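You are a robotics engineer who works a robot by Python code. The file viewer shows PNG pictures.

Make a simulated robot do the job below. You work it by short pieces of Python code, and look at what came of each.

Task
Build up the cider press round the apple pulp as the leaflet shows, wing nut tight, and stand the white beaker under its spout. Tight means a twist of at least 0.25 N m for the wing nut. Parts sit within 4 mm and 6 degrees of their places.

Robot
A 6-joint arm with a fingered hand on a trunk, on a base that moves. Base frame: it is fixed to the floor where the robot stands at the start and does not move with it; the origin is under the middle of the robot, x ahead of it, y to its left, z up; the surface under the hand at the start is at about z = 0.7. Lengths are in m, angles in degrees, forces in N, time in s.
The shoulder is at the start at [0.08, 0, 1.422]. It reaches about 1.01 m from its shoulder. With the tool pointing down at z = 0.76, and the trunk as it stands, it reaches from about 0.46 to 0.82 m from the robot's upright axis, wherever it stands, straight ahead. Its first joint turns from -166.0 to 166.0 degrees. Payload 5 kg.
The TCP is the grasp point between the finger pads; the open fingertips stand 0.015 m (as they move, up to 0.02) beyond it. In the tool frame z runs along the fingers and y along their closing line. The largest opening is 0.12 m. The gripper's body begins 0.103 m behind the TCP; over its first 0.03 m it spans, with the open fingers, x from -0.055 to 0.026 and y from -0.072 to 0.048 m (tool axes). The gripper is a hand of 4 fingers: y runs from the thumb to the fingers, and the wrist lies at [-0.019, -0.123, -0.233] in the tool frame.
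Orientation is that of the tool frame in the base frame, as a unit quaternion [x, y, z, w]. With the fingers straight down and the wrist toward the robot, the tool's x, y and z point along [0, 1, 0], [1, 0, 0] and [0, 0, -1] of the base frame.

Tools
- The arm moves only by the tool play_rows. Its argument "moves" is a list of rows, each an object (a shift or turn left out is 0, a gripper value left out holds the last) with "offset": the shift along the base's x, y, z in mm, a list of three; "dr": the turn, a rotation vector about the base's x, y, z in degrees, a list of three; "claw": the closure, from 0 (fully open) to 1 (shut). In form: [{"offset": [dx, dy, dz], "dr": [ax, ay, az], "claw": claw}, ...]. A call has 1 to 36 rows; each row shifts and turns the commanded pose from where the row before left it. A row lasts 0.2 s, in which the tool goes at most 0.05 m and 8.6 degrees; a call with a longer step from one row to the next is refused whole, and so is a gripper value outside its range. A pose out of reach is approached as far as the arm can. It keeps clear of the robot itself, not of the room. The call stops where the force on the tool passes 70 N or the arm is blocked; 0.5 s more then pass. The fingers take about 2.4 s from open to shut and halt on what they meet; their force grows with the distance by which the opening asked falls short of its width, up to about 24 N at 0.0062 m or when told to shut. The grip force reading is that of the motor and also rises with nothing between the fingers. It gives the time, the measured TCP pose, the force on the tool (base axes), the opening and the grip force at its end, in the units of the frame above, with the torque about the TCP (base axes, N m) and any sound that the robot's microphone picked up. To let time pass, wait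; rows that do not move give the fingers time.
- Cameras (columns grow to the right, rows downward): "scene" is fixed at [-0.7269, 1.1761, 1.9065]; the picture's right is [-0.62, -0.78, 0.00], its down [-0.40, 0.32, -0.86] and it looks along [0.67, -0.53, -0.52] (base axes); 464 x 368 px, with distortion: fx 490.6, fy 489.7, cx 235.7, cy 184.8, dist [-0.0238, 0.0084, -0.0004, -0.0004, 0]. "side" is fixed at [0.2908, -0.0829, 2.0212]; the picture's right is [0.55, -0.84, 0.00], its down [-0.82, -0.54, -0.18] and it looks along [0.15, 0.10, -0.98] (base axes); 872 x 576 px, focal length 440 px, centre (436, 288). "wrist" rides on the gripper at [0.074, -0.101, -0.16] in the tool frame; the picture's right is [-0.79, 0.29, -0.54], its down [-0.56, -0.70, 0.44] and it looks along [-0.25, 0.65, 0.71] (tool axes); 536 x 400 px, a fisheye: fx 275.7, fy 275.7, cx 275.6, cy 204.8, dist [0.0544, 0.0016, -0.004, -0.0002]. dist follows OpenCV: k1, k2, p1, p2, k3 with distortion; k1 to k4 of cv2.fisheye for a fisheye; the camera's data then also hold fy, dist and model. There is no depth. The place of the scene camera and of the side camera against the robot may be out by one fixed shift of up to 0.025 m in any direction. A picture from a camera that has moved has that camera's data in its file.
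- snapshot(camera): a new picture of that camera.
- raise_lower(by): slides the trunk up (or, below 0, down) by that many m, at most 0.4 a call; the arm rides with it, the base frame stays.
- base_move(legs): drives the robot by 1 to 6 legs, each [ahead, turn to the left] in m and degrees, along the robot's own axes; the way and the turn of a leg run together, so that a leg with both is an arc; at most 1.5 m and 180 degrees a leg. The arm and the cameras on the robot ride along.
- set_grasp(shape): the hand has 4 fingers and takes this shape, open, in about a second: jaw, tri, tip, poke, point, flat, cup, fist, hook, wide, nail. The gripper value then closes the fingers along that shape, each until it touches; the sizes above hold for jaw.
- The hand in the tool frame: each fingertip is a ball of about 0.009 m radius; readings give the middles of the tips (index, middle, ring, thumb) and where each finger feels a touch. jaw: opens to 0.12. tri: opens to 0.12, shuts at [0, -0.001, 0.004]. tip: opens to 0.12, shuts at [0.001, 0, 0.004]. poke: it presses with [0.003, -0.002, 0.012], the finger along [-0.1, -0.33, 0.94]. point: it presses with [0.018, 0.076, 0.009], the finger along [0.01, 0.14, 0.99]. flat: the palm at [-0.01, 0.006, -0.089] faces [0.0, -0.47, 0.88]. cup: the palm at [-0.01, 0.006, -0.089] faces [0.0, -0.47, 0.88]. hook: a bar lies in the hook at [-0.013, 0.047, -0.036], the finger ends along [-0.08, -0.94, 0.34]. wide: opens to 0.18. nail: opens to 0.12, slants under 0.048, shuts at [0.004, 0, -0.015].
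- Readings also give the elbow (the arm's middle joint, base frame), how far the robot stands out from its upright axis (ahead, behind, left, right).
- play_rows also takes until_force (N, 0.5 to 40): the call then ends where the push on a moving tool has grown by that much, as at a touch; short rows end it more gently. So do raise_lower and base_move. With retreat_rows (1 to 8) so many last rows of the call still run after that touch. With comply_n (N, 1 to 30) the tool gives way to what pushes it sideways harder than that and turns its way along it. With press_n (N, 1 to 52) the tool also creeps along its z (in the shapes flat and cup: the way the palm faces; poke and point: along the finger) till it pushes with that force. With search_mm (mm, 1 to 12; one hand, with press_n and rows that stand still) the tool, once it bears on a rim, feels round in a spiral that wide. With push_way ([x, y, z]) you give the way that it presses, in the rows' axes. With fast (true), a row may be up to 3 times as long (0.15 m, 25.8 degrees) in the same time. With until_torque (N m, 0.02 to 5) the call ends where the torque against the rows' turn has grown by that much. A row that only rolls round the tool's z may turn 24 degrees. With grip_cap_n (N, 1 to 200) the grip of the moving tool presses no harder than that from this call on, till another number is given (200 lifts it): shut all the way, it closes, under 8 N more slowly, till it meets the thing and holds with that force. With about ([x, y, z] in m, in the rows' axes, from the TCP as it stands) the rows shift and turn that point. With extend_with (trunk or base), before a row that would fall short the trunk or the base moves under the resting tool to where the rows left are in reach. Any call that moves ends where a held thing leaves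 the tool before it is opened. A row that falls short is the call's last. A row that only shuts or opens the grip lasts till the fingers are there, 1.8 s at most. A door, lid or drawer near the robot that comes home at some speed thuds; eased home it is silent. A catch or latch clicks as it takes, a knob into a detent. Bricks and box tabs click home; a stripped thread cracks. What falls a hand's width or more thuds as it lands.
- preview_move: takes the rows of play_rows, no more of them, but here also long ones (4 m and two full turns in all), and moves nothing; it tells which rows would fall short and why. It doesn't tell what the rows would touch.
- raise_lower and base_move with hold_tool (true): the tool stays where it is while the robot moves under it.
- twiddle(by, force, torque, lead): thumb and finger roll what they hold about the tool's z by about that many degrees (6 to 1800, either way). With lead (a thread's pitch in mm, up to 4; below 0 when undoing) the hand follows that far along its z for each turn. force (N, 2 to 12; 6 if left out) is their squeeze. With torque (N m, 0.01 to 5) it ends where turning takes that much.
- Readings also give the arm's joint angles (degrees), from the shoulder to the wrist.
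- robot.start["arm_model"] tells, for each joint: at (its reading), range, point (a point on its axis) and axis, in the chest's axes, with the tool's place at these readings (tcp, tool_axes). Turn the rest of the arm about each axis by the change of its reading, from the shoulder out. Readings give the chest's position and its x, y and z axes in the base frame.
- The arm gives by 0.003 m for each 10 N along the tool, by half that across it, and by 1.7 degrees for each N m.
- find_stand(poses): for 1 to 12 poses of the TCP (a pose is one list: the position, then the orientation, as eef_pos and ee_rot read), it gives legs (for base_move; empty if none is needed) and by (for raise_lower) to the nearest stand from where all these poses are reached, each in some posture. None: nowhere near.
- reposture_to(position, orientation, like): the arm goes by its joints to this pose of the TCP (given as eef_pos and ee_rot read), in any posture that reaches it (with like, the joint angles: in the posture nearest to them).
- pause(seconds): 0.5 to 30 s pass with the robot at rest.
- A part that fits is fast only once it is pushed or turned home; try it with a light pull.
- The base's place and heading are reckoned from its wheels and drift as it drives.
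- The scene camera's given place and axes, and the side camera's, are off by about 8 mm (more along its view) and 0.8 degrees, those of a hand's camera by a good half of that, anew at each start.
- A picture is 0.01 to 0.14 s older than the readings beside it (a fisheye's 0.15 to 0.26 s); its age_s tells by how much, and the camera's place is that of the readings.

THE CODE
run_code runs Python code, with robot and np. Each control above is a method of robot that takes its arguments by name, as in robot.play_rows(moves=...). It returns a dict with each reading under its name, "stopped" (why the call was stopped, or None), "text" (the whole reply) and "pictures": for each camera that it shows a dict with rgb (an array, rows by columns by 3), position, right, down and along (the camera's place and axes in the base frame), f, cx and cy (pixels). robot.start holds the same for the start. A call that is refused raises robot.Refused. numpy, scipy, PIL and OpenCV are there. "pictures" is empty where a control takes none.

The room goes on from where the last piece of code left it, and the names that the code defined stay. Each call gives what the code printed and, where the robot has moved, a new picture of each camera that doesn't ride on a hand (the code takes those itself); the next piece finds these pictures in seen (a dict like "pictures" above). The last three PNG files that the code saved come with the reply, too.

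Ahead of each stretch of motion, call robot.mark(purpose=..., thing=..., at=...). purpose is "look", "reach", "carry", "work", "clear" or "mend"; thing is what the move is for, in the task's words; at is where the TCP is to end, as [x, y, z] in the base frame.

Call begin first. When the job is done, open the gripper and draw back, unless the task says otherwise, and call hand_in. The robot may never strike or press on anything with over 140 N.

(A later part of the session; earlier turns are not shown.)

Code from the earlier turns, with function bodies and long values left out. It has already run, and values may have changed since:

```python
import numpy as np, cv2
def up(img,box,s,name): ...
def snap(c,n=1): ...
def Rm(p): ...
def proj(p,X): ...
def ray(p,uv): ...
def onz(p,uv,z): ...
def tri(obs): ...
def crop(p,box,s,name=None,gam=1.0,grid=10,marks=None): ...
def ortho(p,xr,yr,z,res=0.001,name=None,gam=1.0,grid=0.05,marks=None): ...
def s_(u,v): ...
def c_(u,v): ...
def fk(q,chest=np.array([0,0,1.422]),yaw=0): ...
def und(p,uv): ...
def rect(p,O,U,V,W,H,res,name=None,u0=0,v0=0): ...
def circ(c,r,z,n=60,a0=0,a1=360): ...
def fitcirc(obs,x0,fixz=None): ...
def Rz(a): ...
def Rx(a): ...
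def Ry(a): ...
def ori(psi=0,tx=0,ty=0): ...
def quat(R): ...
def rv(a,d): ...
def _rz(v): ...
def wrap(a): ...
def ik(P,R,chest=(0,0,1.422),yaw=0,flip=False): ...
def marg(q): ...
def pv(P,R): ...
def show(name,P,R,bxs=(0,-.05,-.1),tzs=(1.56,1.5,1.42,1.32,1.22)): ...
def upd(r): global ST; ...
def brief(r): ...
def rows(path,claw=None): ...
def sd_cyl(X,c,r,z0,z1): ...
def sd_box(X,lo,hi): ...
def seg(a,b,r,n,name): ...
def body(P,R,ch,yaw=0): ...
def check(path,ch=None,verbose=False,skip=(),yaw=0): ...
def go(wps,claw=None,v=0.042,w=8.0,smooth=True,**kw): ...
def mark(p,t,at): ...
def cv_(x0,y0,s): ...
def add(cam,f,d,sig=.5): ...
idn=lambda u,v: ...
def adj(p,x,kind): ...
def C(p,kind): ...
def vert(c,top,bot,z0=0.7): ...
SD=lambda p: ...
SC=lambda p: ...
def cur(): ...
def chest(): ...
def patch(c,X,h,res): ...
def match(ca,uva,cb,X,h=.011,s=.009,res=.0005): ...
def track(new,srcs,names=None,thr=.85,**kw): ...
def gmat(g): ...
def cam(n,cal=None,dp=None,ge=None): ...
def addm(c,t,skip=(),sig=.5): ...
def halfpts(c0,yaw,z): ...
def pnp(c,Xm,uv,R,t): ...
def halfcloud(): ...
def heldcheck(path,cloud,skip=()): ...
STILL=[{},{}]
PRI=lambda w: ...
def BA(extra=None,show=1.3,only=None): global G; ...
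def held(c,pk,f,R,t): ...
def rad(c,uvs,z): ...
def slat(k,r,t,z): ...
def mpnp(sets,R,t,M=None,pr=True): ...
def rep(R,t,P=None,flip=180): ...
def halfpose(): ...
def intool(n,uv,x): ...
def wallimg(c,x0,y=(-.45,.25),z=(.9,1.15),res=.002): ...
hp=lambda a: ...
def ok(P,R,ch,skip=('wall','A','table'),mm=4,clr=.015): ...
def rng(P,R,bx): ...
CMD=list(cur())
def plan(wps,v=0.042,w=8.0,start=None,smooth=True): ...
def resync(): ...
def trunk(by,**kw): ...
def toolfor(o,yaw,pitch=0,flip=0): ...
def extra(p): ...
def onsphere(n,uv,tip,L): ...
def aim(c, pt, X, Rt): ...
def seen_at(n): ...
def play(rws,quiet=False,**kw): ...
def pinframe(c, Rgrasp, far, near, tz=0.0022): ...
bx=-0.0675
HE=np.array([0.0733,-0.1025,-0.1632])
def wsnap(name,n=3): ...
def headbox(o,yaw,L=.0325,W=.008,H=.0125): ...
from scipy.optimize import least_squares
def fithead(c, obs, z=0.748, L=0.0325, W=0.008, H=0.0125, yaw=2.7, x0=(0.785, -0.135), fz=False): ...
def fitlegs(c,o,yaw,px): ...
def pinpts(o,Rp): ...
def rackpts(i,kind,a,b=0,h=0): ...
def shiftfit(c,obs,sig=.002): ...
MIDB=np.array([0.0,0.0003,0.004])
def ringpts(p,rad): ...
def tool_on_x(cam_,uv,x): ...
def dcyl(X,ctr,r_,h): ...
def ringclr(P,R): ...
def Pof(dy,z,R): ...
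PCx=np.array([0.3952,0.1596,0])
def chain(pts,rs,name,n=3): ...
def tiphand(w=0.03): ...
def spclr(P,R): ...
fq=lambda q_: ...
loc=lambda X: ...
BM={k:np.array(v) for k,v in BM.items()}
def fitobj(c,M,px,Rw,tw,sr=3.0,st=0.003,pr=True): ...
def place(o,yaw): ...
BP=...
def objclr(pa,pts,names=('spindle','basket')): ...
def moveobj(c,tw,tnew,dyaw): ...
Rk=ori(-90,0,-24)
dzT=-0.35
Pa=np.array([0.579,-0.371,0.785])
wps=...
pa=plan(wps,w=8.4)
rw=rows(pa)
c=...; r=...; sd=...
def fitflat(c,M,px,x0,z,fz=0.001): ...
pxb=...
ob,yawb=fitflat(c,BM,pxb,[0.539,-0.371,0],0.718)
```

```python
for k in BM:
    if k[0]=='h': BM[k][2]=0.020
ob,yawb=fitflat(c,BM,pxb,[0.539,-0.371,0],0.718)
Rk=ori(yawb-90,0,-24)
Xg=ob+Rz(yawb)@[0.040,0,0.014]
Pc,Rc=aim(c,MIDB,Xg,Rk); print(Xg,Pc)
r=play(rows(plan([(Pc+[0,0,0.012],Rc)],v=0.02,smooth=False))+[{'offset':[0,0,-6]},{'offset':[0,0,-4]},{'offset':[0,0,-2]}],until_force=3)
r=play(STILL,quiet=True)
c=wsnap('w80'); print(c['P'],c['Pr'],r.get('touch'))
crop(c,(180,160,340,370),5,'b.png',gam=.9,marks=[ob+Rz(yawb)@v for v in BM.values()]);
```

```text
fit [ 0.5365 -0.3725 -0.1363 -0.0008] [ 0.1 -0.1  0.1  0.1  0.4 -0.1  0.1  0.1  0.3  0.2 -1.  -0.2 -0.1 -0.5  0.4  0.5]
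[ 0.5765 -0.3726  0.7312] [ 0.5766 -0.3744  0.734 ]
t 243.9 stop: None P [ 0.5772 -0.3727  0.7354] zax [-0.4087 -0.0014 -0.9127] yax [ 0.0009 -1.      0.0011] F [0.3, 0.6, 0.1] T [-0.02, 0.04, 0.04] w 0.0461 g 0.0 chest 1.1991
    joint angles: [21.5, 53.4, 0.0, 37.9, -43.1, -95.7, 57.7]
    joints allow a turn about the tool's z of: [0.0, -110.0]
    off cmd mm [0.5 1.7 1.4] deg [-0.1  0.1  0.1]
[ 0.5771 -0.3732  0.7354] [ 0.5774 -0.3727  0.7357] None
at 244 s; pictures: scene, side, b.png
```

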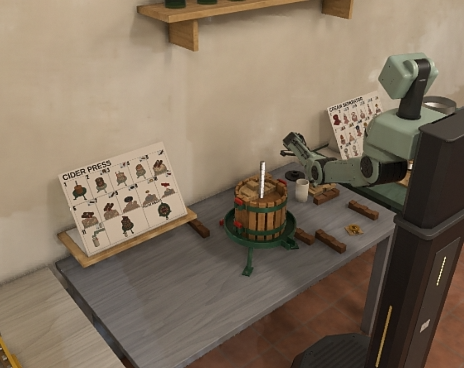

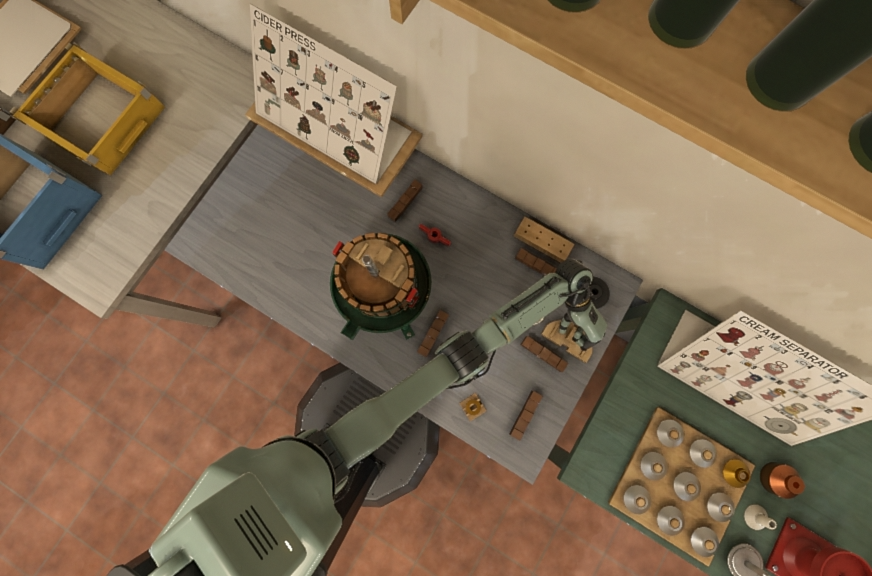

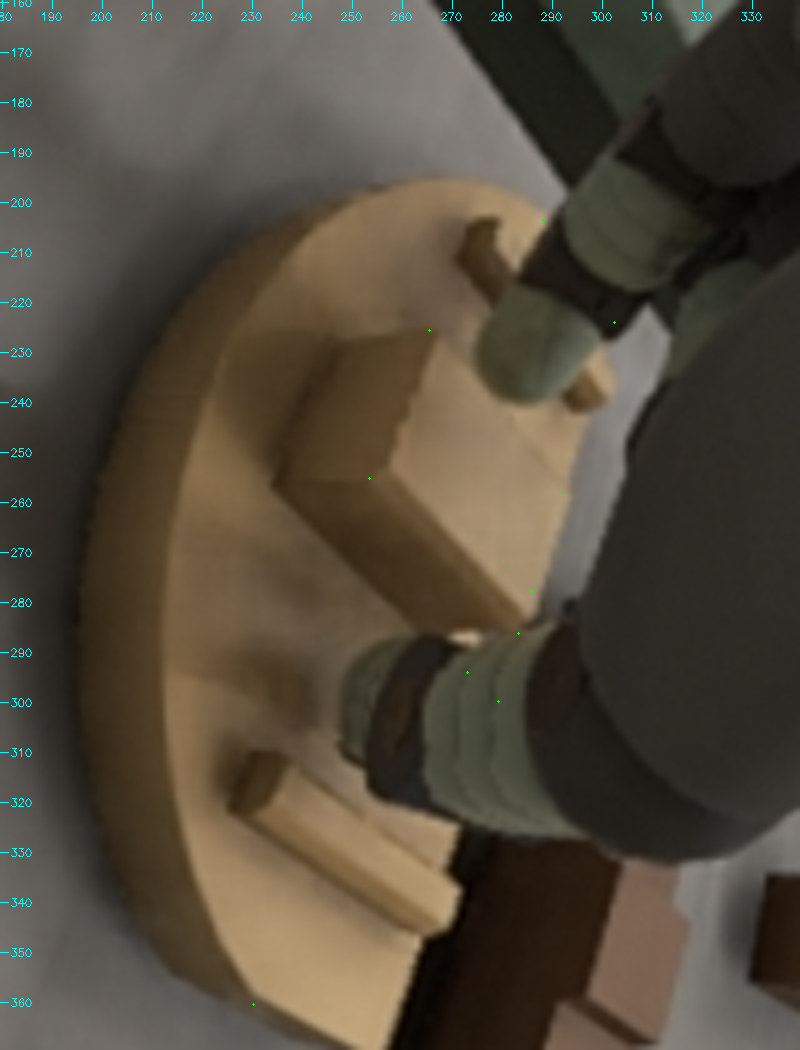

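```python
r=play([{'claw':1.0},{}],grip_cap_n=11)
print(r['fingertips'])
okg=r.get('touch') and r['touch'][0] and r['touch'][3] and abs(r['fingertips'][0][0]-r['fingertips'][3][0])<.006
if okg:
    mark('carry','half board',[0.355,0.159,0.985])
    r=trunk(0.30); r=play(STILL)
c=wsnap('w81'); print(c['P'],c['Pr'])
crop(c,(180,180,340,390),5,'b.png',gam=.9);
```

```text
t 246.5 stop: None P [ 0.5774 -0.3727  0.7356] zax [-0.407  -0.001  -0.9134] yax [-0.0011 -1.      0.0015] F [-0.4, 0.8, 0.5] T [-0.02, 0.01, 0.01] w 0.0234 g 10.9 chest 1.1991
    mean force: [-0.14, 0.2, 0.18]
    touch: [[0.0013, 0.0152, 0.005], -, -, [0.0, -0.0131, 0.0037]]
    joint angles: [21.4, 53.3, 0.0, 38.0, -43.2, -95.7, 57.7]
    joints allow a turn about the tool's z of: [0.0, -110.0]
    off cmd mm [0.7 1.7 1.6] deg [-0.1 -0.   0. ]
[[0.0011, 0.0213, 0.005], [-0.0108, -0.0042, -0.0656], [-0.0326, -0.008, -0.0735], [-0.0001, -0.0205, 0.0026]]
t 250.6 stop: None P [ 0.5759 -0.3719  1.0348] zax [-0.4087  0.0006 -0.9127] yax [ 0.0005 -1.     -0.0008] F [-0.5, 0.5, -1.4] T [0.01, 0.0, 0.04] w 0.0225 g 11.2 chest 1.4983
    touch: [[0.002, 0.0145, 0.0054], -, -, [0.0017, -0.0134, 0.0039]]
    joint angles: [21.5, 53.4, 0.0, 37.8, -43.1, -95.6, 57.7]
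    off cmd mm [-0.8  2.5  0.8]
t 251.1 stop: None P [ 0.5768 -0.3726  1.0364] zax [-0.4087 -0.001  -0.9127] yax [-0.0011 -1.      0.0015] F [0.3, 0.5, -2.7] T [-0.01, 0.02, 0.0] w 0.0225 g 11.1 chest 1.4981
    mean force: [0.0, 0.25, -1.33]
    touch: [[0.001, 0.0148, 0.0048], -, -, [0.001, -0.0129, 0.0044]]
    joint angles: [21.5, 53.4, 0.0, 37.9, -43.1, -95.7, 57.6]
    joints allow a turn about the tool's z of: [0.0, -110.0]
    off cmd mm [0.1 1.8 2.4] deg [-0.1  0.1  0. ]
[ 0.5761 -0.3719  1.0352] [ 0.5768 -0.3726  1.0364]
at 251 s; pictures: scene, side, b.png
```

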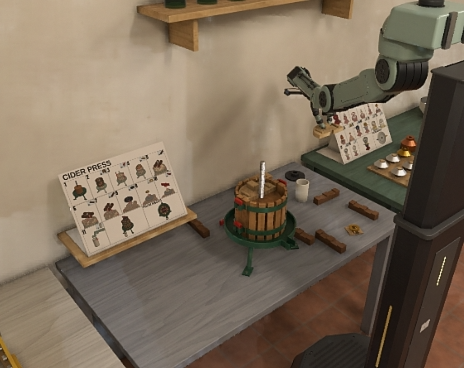

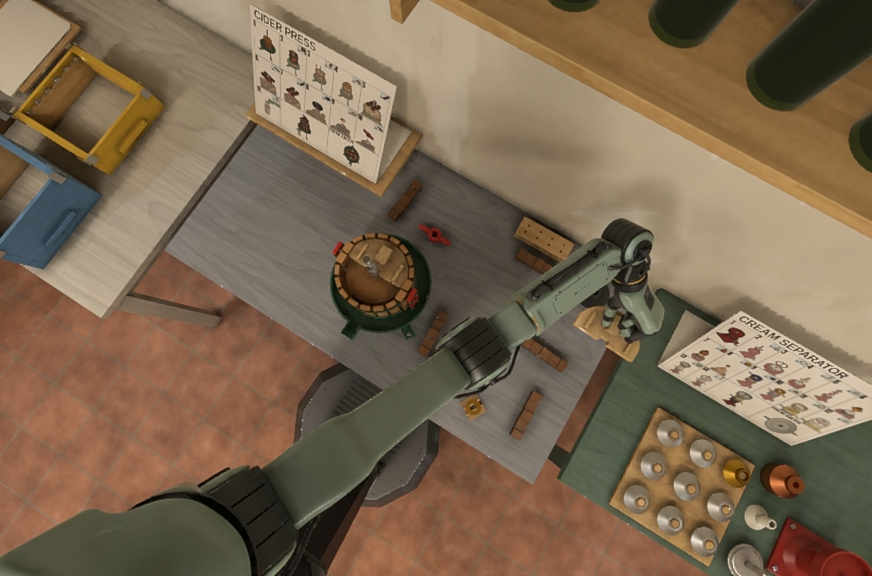

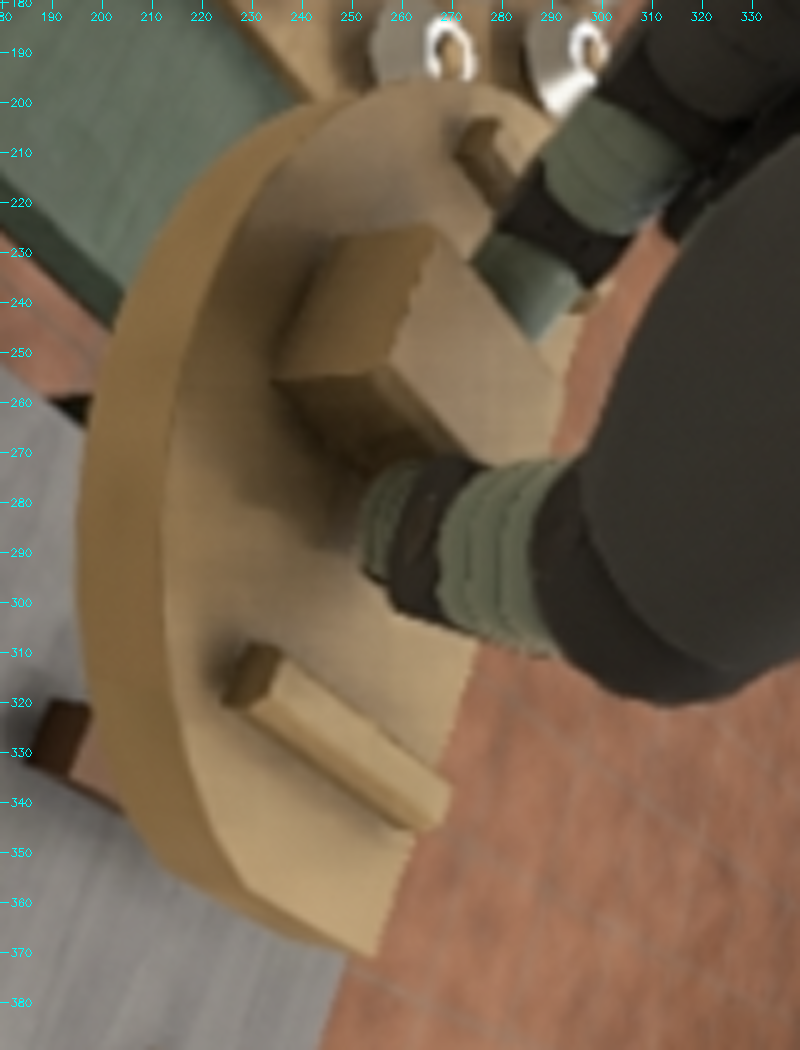

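```python
for k in BM:
    if k[0]=='h': BM[k][2]=0.0215
c79=seen_at('w79'); ob,yawb=fitflat(c79,BM,pxb,[0.539,-0.371,0],0.718)
for n_,uv in dict(hbFL=(193.8,259.5),hbFR=(206.5,235),rbL=(184.5,313.3),rbR=(232,220.3),fL=(190,345.5)).items():
    l=Rz(-yawb)@(onz(c79,uv,ob[2])[0]-ob); print(n_,l)
    if n_!='fL': BM[n_]=l
for n_,uv in dict(rtLo=(224.7,336.7),rtLi=(228,329)).items():
    l=Rz(-yawb)@(onz(c79,uv,ob[2]+.008)[0]-ob); print(n_,l); BM[n_]=l
c80=seen_at('w80'); P80=c80['position']-c80['R']@HE
trel=c80['R'].T@(ob-P80); Rrel=c80['R'].T@Rz(yawb)
px2=dict(L=(254.8,370.8),fL=(229.3,357.8),hbFL=(234.3,255.5),hbFR=(246.7,227.3),hFR=(266,224.5),rbL=(224.3,320),rbR=(270.3,210.8),rtLo=(266,344.5),rtLi=(270,336.5))
Rw,tw=fitobj(c,BM,px2,c['R']@Rrel,c['P']+c['R']@trel)
trel=c['R'].T@(tw-c['P']); Rrel=c['R'].T@Rw; print(trel)
Pt,Rt=place([0.3952-0.001-0.020,0.159,1.008],181.6)
print(Pt,Rt[:,2])
wps=[(np.array([0.53,-0.25,1.05]),ori(-25,0,-24)),(np.array([0.43,-0.09,1.04]),ori(50,0,-24)),(np.array([0.345,0.02,1.03]),ori(86,0,-24),0.035),(Pt+[-0.004,-0.04,0.002],Rt,0.03),(Pt,Rt,0.015)]
pa=plan(wps,w=7); check(pa,verbose=True); print(objclr(pa,BP))
```

```text
fit [ 0.5371 -0.3723  0.1537 -0.0009] [-0.1  0.1 -0.4 -0.2  0.  -0.1 -0.3  0.2 -0.2  0.1 -0.5 -0.1  0.4 -0.6  1.1  0.6]
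hbFL [0.0641 0.0122 0.    ]
hbFR [ 0.0646 -0.0144  0.    ]
rbL [0.0485 0.0548 0.    ]
rbR [ 0.047  -0.0477  0.    ]
fL [0.03   0.0753 0.    ]
rtLo [0.0052 0.0549 0.008 ]
rtLi [0.0049 0.0472 0.008 ]
pos [ 0.5354 -0.3731  1.0153] rpy [-0.35 -0.74  0.06] res [-0.8 -0.3  0.2 -0.  -1.   0.3 -0.8 -0.   1.2 -0.3 -0.3  0.   0.3  0.5  1.   0.5  0.2 -0.6]
[-0.029   0.0012  0.0347]
[0.3333 0.1569 1.0273] [ 0.4195  0.0062 -0.9078]
0 [ 0.5766 -0.3744  1.034 ] [ 22.  54.   0.  37. -43. -95.  58.] m20
1 [ 0.5754 -0.3711  1.0344] [ 21.  52.   0.  42. -43. -96.  55.] m19
2 [ 0.5717 -0.3614  1.0357] [ 21.  47.   0.  51. -43. -97.  49.] m18
3 [ 0.5669 -0.3484  1.0374] [ 20.  41.   0.  62. -43. -96.  41.] m19
4 [ 0.562  -0.3354  1.039 ] [ 19.  37.   0.  70. -42. -95.  34.] m20
5 [ 0.5571 -0.3224  1.0407] [ 18.  33.   0.  77. -41. -94.  28.] m21
6 [ 0.5522 -0.3094  1.0424] [ 17.  30.   0.  84. -39. -93.  21.] m22
7 [ 0.5474 -0.2963  1.044 ] [ 17.  26.   0.  90. -37. -91.  15.] m24
8 [ 0.5425 -0.2833  1.0457] [ 17.  23.   0.  95. -34. -90.   9.] m25
9 [ 0.5376 -0.2703  1.0474] [ 16.  20.   0. 100. -30. -88.   3.] m27
10 [ 0.5323 -0.2571  1.0488] [ 16.  18.   0. 104. -27. -87.  -3.] m28
11 [ 0.5254 -0.2434  1.0492] [ 17.  15.   0. 108. -22. -86.  -9.] m29
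12 [ 0.517  -0.2291  1.0487] [ 17.  12.   0. 112. -18. -85. -15.] m30
13 [ 0.5079 -0.2146  1.0478] [ 18.  10.   0. 116. -13. -84. -21.] m31
14 [ 0.4988 -0.2001  1.0469] [ 18.   7.   0. 119.  -8. -84. -27.] m28
15 [ 0.4897 -0.1856  1.046 ] [ 19.   5.   0. 122.  -3. -83. -33.] m25
16 [ 0.4807 -0.1711  1.0451] [ 20.   3.   0. 124.   3. -84. -40.] m23
17 [ 0.4716 -0.1565  1.0442] [ 22.   1.   0. 126.   8. -84. -46.] m21
18 [ 0.4625 -0.142   1.0433] [ 23.  -0.   0. 127.  14. -86. -52.] m20
19 [ 0.4534 -0.1275  1.0423] [ 24.  -1.   0. 128.  19. -87. -59.] m19
20 [ 0.4444 -0.113   1.0414] [ 25.  -2.   0. 129.  24. -90. -64.] m18
21 [ 0.4346 -0.0978  1.0404] [ 26.  -3.   0. 130.  28. -92. -70.] m17
22 [ 0.4223 -0.0804  1.0391] [ 26.  -4.   0. 130.  32. -95. -75.] m17
23 [ 0.4073 -0.0606  1.0373] [ 26.  -5.   0. 132.  35. -98. -80.] m15
24 [ 0.3912 -0.0398  1.0354] [  26.   -7.    0.  133.   39. -100.  -84.] m14
25 [ 0.3751 -0.019   1.0335] [  25.   -8.    0.  133.   41. -103.  -88.] m12
26 [0.3594 0.0021 1.0317] [  23.   -9.    0.  134.   43. -106.  -92.] m9
27 [0.3469 0.0253 1.0303] [  21.  -11.    0.  135.   44. -107.  -94.] m8
28 [0.3398 0.0524 1.0298] [  16.  -12.    0.  136.   43. -105.  -93.] m10
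29 [0.3351 0.0812 1.0296] [  10.  -13.    0.  137.   41. -102.  -91.] m10
30 [0.3316 0.1072 1.0293] [   4.  -14.    0.  138.   39. -100.  -88.] m9
31 [0.3308 0.127  1.0287] [ -0. -14.   0. 138.  38. -98. -86.] m9
32 [0.3319 0.1424 1.028 ] [ -4. -14.   0. 137.  36. -96. -83.] m10
33 [0.333  0.1532 1.0275] [ -6. -14.   0. 137.  35. -95. -82.] m10
34 [0.3333 0.1569 1.0273] [ -7. -14.   0. 137.  34. -94. -81.] m10
rows 34 joint margin (np.float64(8.3), 27, array([  21.,  -11.,    0.,  135.,   44., -107.,  -94.])) elbow (np.float64(0.017), np.float64(-0.0), 31) {'spindle': (0.026, 'ring', 32), 'basket': (0.036, 'index', 34)}
{'spindle': 0.0099, 'basket': 0.012}
at 251 s; pictures: none, as the robot has not moved
```

```python
rw=rows(pa)
pv=robot.preview_move(moves=rw+[{'offset':[21,0,0]},{'offset':[0,0,-40]}]); print(pv['text'])
if 'short' not in pv['text'] or 'no row' in pv['text'].lower():
    r=play(rw+STILL)
    r=play(STILL,quiet=True)
    c=wsnap('w82'); print(c['P'],c['Pr'],r['fingertips'])
    Rw,tw=c['R']@Rrel,c['P']+c['R']@trel
    crop(c,(0,0,536,400),2,'a.png',gam=.8,grid=50)
    crop(c,(170,170,350,400),4,'b.png',gam=.8,marks=[tw+Rw@v for v in BM.values()]+[[.3952,.1596,1.096],[.3952,.1596,.951]]);
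```

```text
every row is in reach
fingertips at the last pose, as now bent (base frame): [[0.358, 0.178, 0.984], [0.338, 0.153, 1.057], [0.356, 0.152, 1.073], [0.359, 0.136, 0.985]]
t 258.4 stop: None P [0.3338 0.1583 1.028 ] zax [ 0.4162  0.0045 -0.9093] yax [-0.0239  0.9997 -0.006 ] F [0.0, -0.4, -1.3] T [0.0, 0.0, 0.0] w 0.023 g 10.6 chest 1.4981
    mean force: [0.17, 0.6, -1.27]
    touch: [[0.0005, 0.0153, 0.005], -, -, [0.0007, -0.013, 0.0041]]
    joint angles: [-7.5, -13.6, 0.0, 137.2, 34.1, -94.2, -80.7]
    joints allow a turn about the tool's z of: [0.0, -30.0]
    off cmd mm [0.5 1.5 0.7] deg [-0.1  0.2 -0.1]
[0.3328 0.1594 1.0288] [0.3339 0.1581 1.028 ] [[0.0011, 0.0213, 0.005], [-0.011, -0.0035, -0.0701], [-0.033, -0.0044, -0.077], [-0.0011, -0.02, 0.0029]]
at 259 s; pictures: scene, side, a.png, b.png
```

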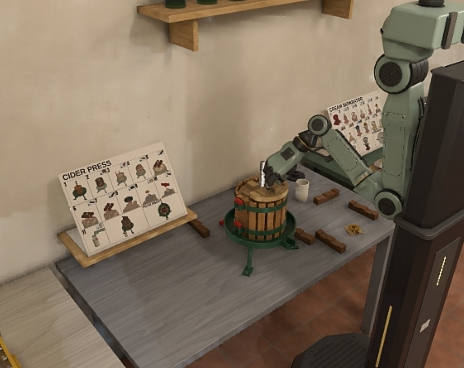

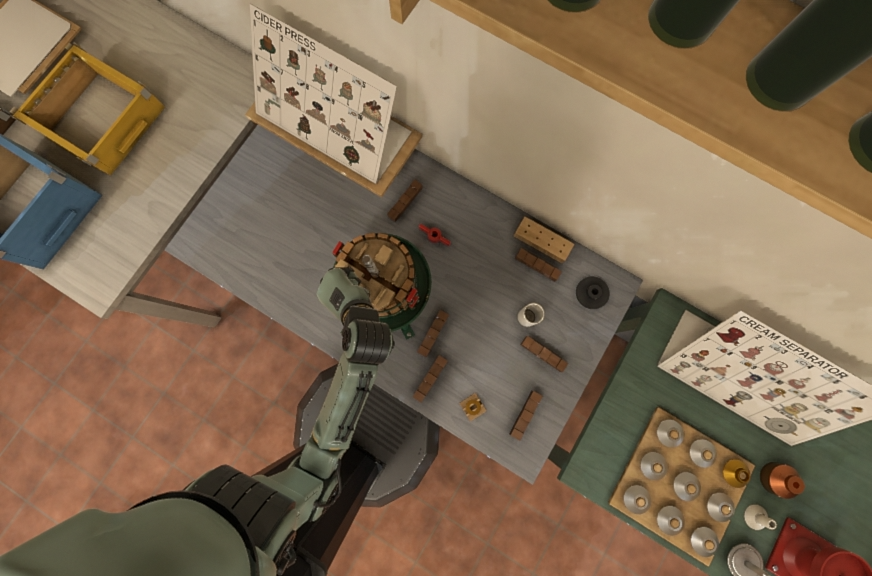

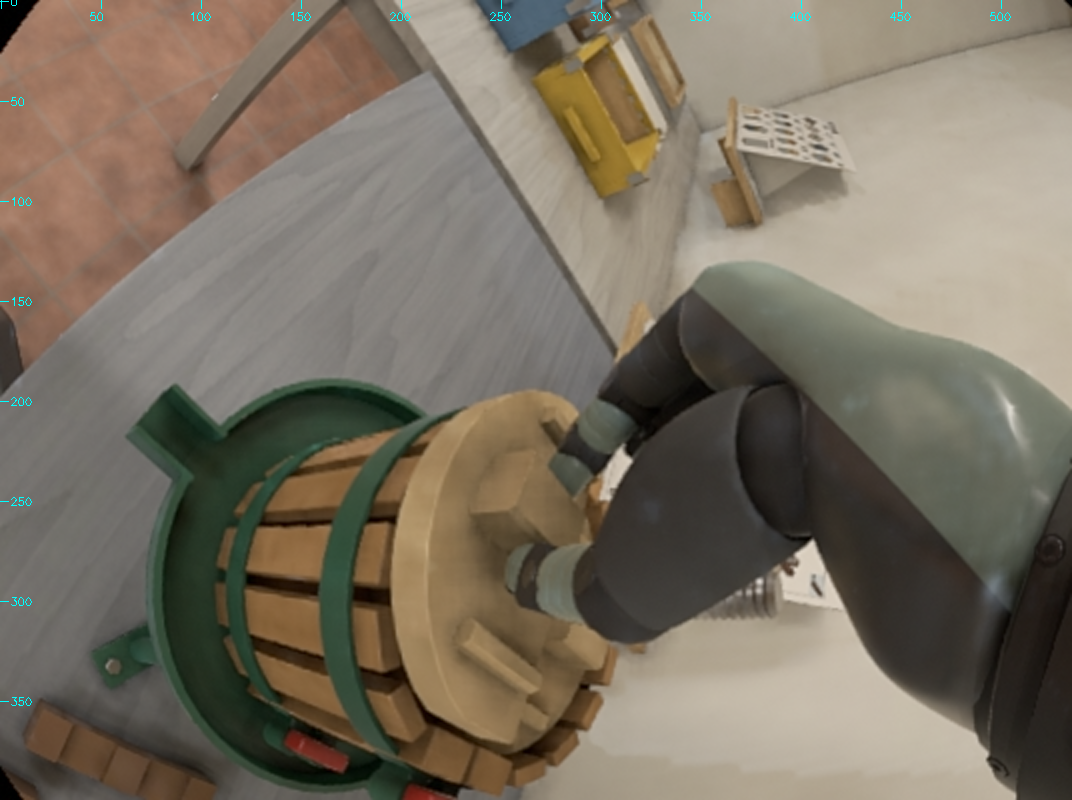

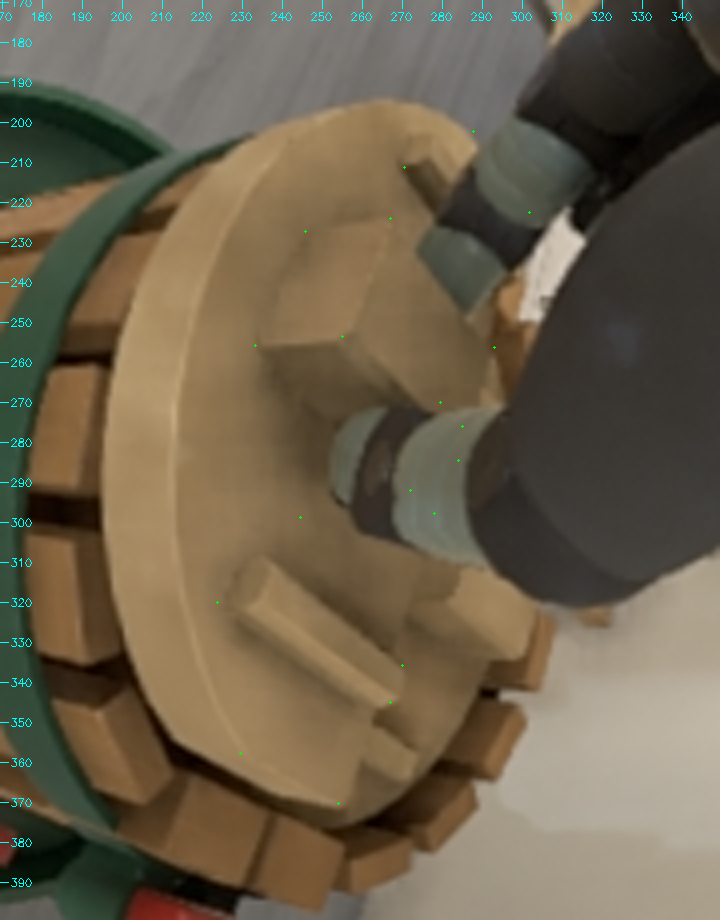

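```python
crop(c,(185,295,310,400),8,'b.png',gam=.7)
crop(c,(205,195,305,295),8,'c.png',gam=.7)
sd=SD(snap('side',8))
ortho(sd,(0.28,0.51),(0.04,0.28),tw[2],0.0003,'a.png',gam=.8,grid=0.02); print(tw)
```

```text
[0.3737 0.1614 1.0094]
at 259 s; pictures: b.png, c.png, a.png
```

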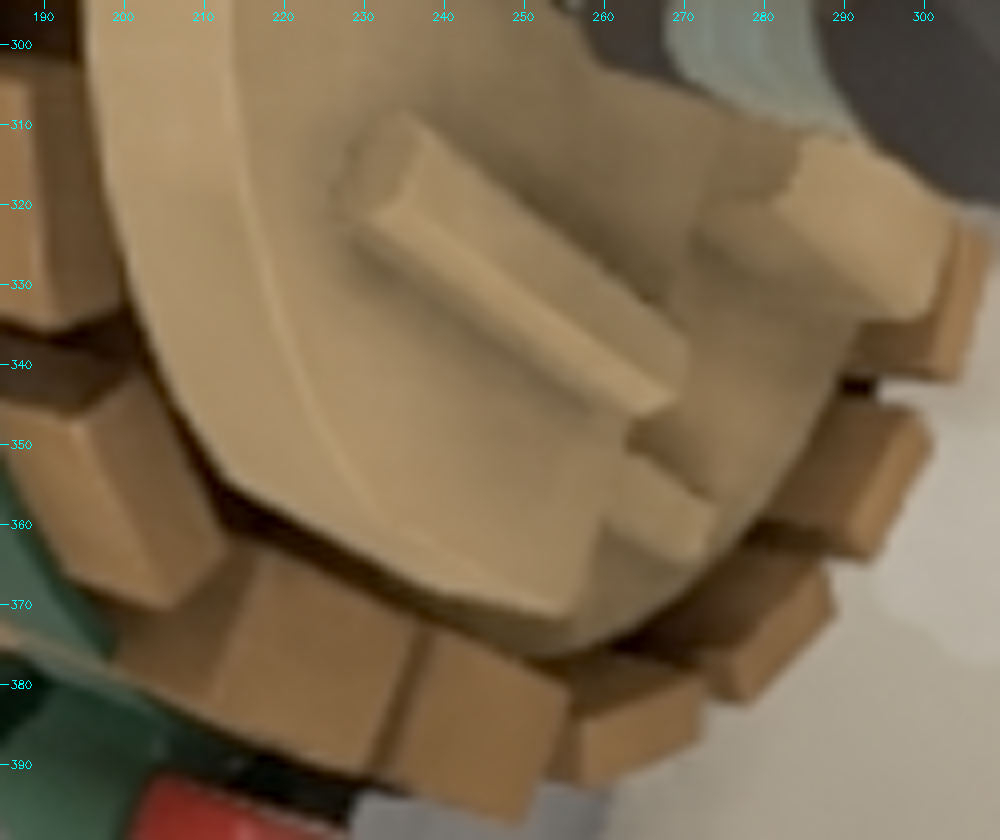

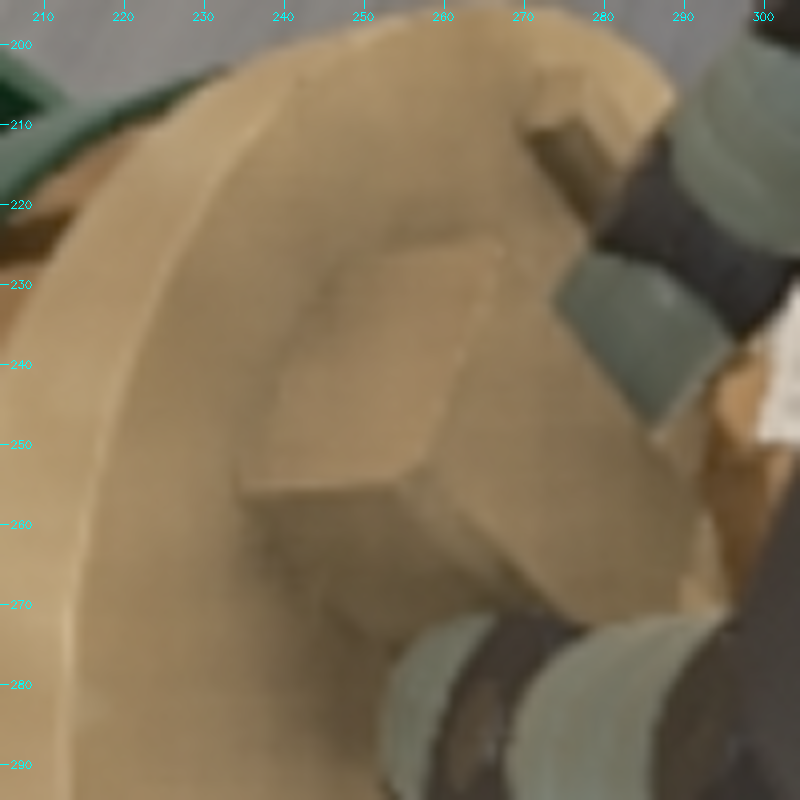

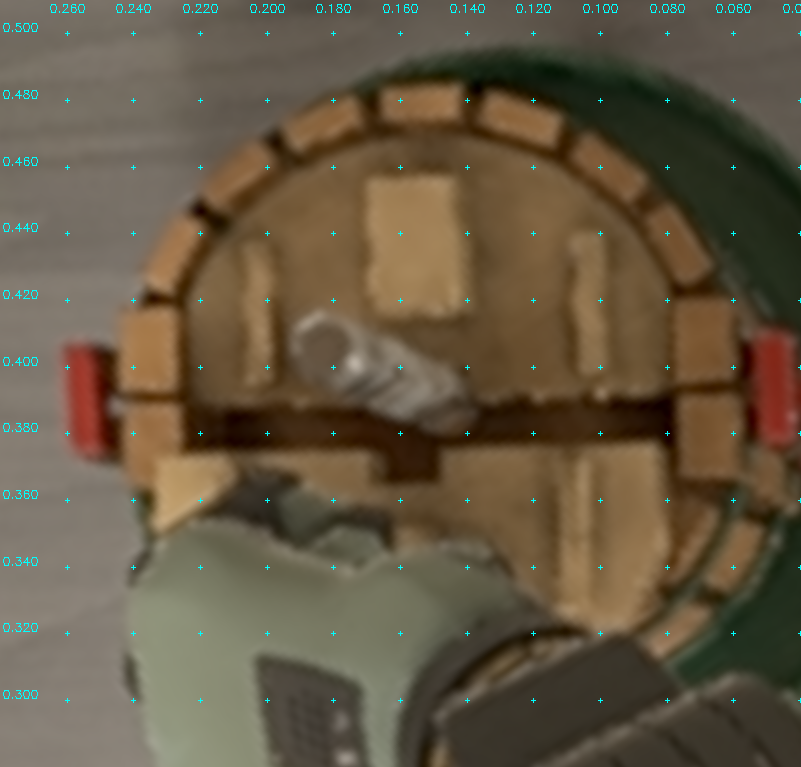

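```python
px2=dict(L=(255.3,371),hbFL=(234.7,256.2),hbFR=(246.5,228),hFR=(266.5,224),rbL=(226.7,321.7),rbR=(269.8,211),rtLo=(267.3,345.8),rtLi=(271,338))
Rw,tw=fitobj(c,BM,px2,Rw,tw)
SLAT=np.array([[.3952,.1596,.977]+np.array(v) for v in[(-0.0264,-0.0785,0),(-0.0011,-0.0779,0),(0.0036,-0.0772,0),(0.0287,-0.0768,0)]])
sh=shiftfit(c,list(zip(SLAT,[(217,362.7),(237,373),(239.3,373.5),(256,380)])),sig=.002)
print(np.array([.3952,.1596,0])+sh-tw)
```

```text
pos [0.3732 0.1608 1.0093] rpy [   1.17   -1.35 -178.15] res [ 0.1  0.5 -0.7  0.4 -0.5 -0.4  1.5  0.6 -1.1 -0.2 -0.1  0.4  0.8 -0.   0.1 -1.4]
[-0.0008  0.0023  0.001 ] [ 0.7  0.2 -0.7 -0.7  0.4 -0.2 -0.5  0.9]
[ 0.0212  0.001  -1.0083]
at 259 s; pictures: none, as the robot has not moved
```

```python
trel=c['R'].T@(tw-c['P']); Rrel=c['R'].T@Rw
r=play([{'offset':[4.8,0.55,-2]},{'offset':[4.8,0.55,-2]},{'offset':[4.8,0,-1.5]},{'offset':[4.6,0,-1]}],until_force=3)
r=play(STILL+[{}],quiet=True)
c=wsnap('w83'); print(c['P'],c['Pr'])
Rw,tw=c['R']@Rrel,c['P']+c['R']@trel
crop(c,(170,170,350,400),4,'b.png',gam=.8,marks=[tw+Rw@v for v in BM.values()])
sd=SD(snap('side',8))
ortho(sd,(0.28,0.51),(0.04,0.28),tw[2],0.0003,'a.png',gam=.8,grid=0.02); print(tw)
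```

```text
t 260.1 stop: None P [0.3514 0.1611 1.0217] zax [ 0.4162  0.0045 -0.9093] yax [-0.0239  0.9997 -0.006 ] F [0.1, 0.0, -0.5] T [-0.03, -0.01, -0.01] w 0.023 g 11.2 chest 1.4981
    touch: [[0.0007, 0.0151, 0.005], -, -, [0.0005, -0.0121, 0.0037]]
    joint angles: [-7.3, -11.2, 0.0, 133.9, 34.2, -93.5, -81.3]
    joints allow a turn about the tool's z of: [10.0, -30.0]
    off cmd mm [-0.9  3.1  0.9] deg [-0.1  0.2 -0.1]
[0.3518 0.1619 1.0227] [0.3509 0.161  1.0219]
[0.3921 0.1634 1.0032]
at 261 s; pictures: scene, side, b.png, a.png
```

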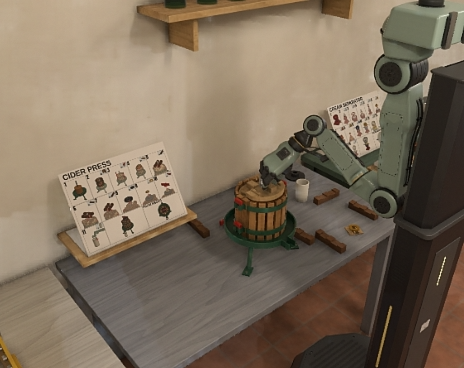

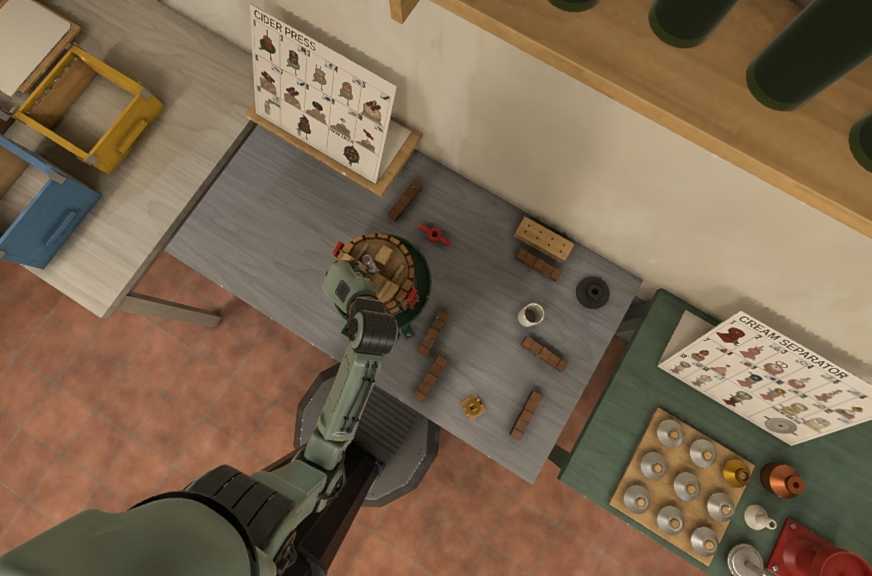

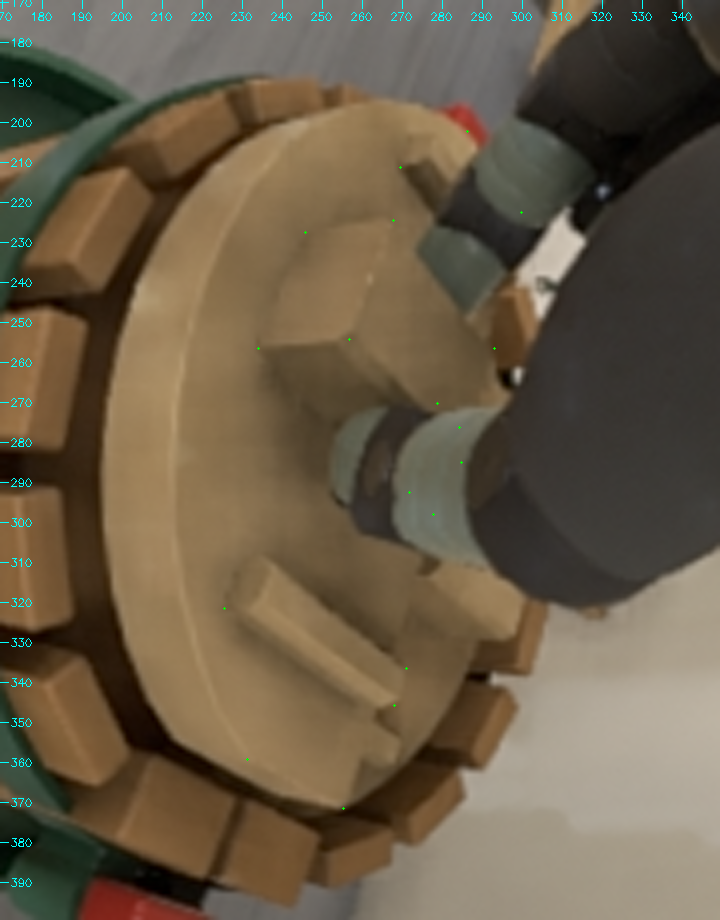

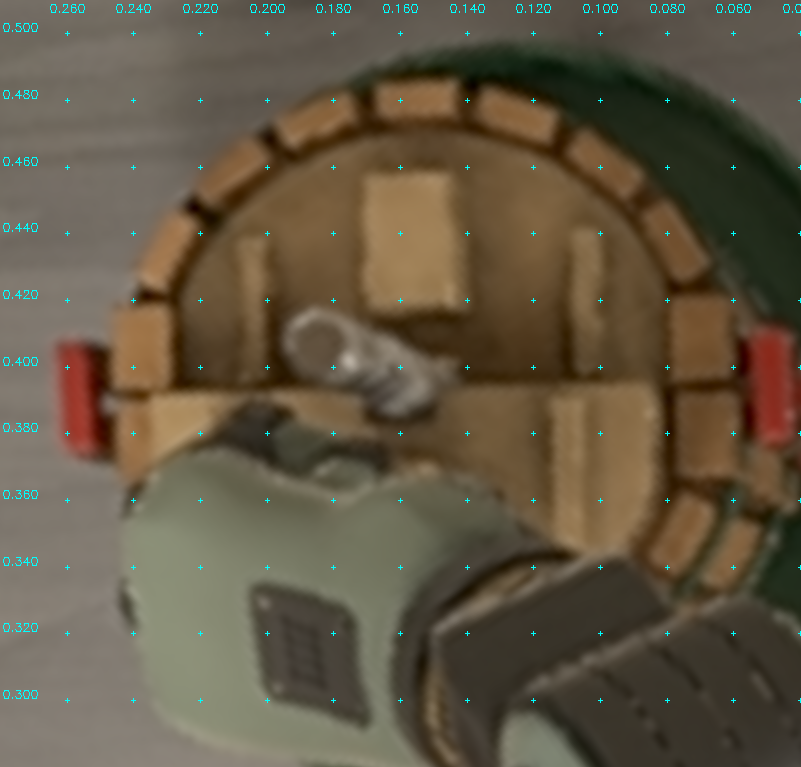

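```python
r=play([{'offset':[0,0,-4]}]*7+[{'offset':[0,0,-3]}]*3,until_force=4.5)
r=play(STILL)
c=wsnap('w84'); print(c['P'],c['Pr'],r['ft_force'],r['wrist_torque'])
Rw,tw=c['R']@Rrel,c['P']+c['R']@trel; print(tw)
crop(c,(170,170,350,400),4,'b.png',gam=.8,marks=[tw+Rw@v for v in BM.values()])
sd=SD(snap('side',8))
ortho(sd,(0.28,0.51),(0.04,0.28),tw[2],0.0003,'a.png',gam=.8,grid=0.02);
```

```text
t 262.9 stop: stopped in row 7: the force on the tool changed by as much as was asked; the commanded pose now lies on the row's line, as far along as the tool got P [0.3536 0.1599 0.9999] zax [ 0.4197  0.0046 -0.9076] yax [-0.0239  0.9997 -0.006 ] F [-0.7, -0.8, -0.6] T [-0.03, -0.02, -0.02] w 0.023 g 11.2 chest 1.4981
    touch: [[0.0021, 0.0141, 0.0043], -, -, [0.0017, -0.0137, 0.0039]]
    joint angles: [-7.1, -12.6, 0.0, 131.2, 34.2, -90.2, -83.7]
    joints allow a turn about the tool's z of: [10.0, -30.0]
    stopped in row 7: the force on the tool changed by as much as was asked; the commanded pose now lies on the row's line, as far along as the tool got
    off cmd mm [0. 0. 0.] deg [0. 0. 0.]
t 263.5 stop: None P [0.3535 0.1599 1.    ] zax [ 0.4197  0.0046 -0.9076] yax [-0.0239  0.9997 -0.006 ] F [-1.5, -0.3, -1.0] T [0.03, 0.03, 0.0] w 0.0231 g 11.5 chest 1.4981
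    mean force: [-1.23, -0.24, -0.74]
    touch: [[0.0019, 0.0144, 0.0053], -, -, [0.0009, -0.0146, 0.0039]]
    joint angles: [-7.1, -12.6, 0.0, 131.2, 34.2, -90.2, -83.7]
    joints allow a turn about the tool's z of: [10.0, -30.0]
    off cmd mm [-0.1  0.   0.1] deg [0. 0. 0.]
[0.3522 0.162  1.001 ] [0.3535 0.1599 1.    ] [-1.5, -0.3, -1.0] [0.03, 0.03, 0.0]
[0.3925 0.1635 0.9814]
at 264 s; pictures: scene, side, b.png, a.png
```

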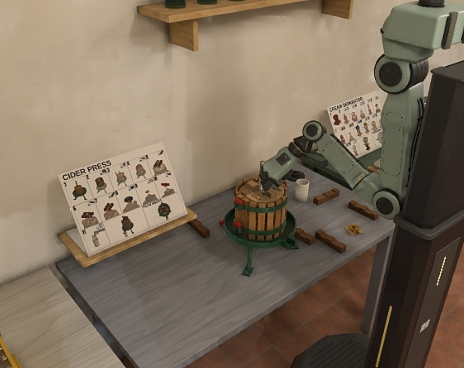

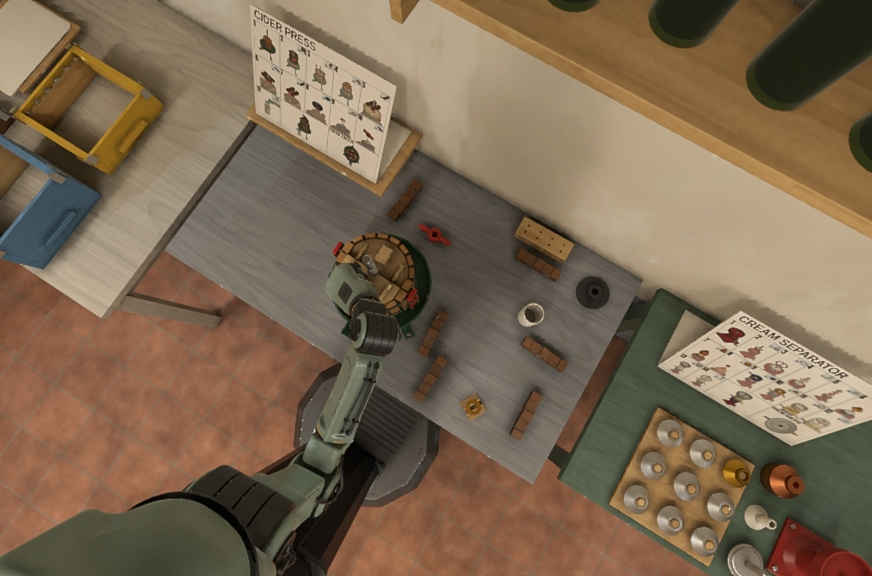

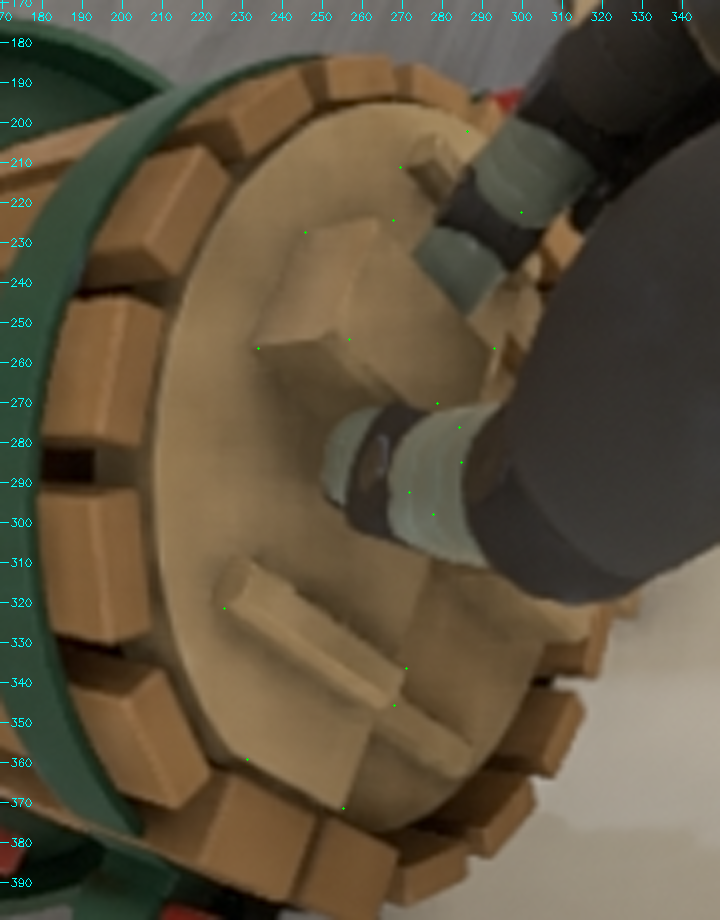

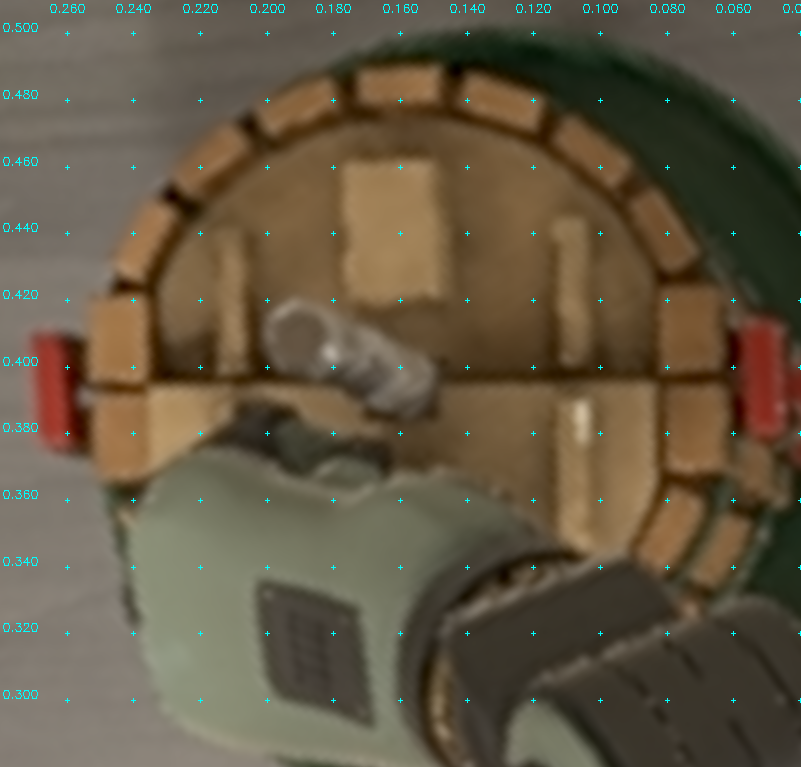

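```python
crop(c,(200,295,310,390),9,'b.png',gam=.7)
crop(c,(205,195,305,295),8,'c.png',gam=.7)
sc=SC(snap('scene',8)); crop(sc,(225,160,295,215),13,'a.png',gam=.7);
```

```text
at 264 s; pictures: b.png, c.png, a.png
```

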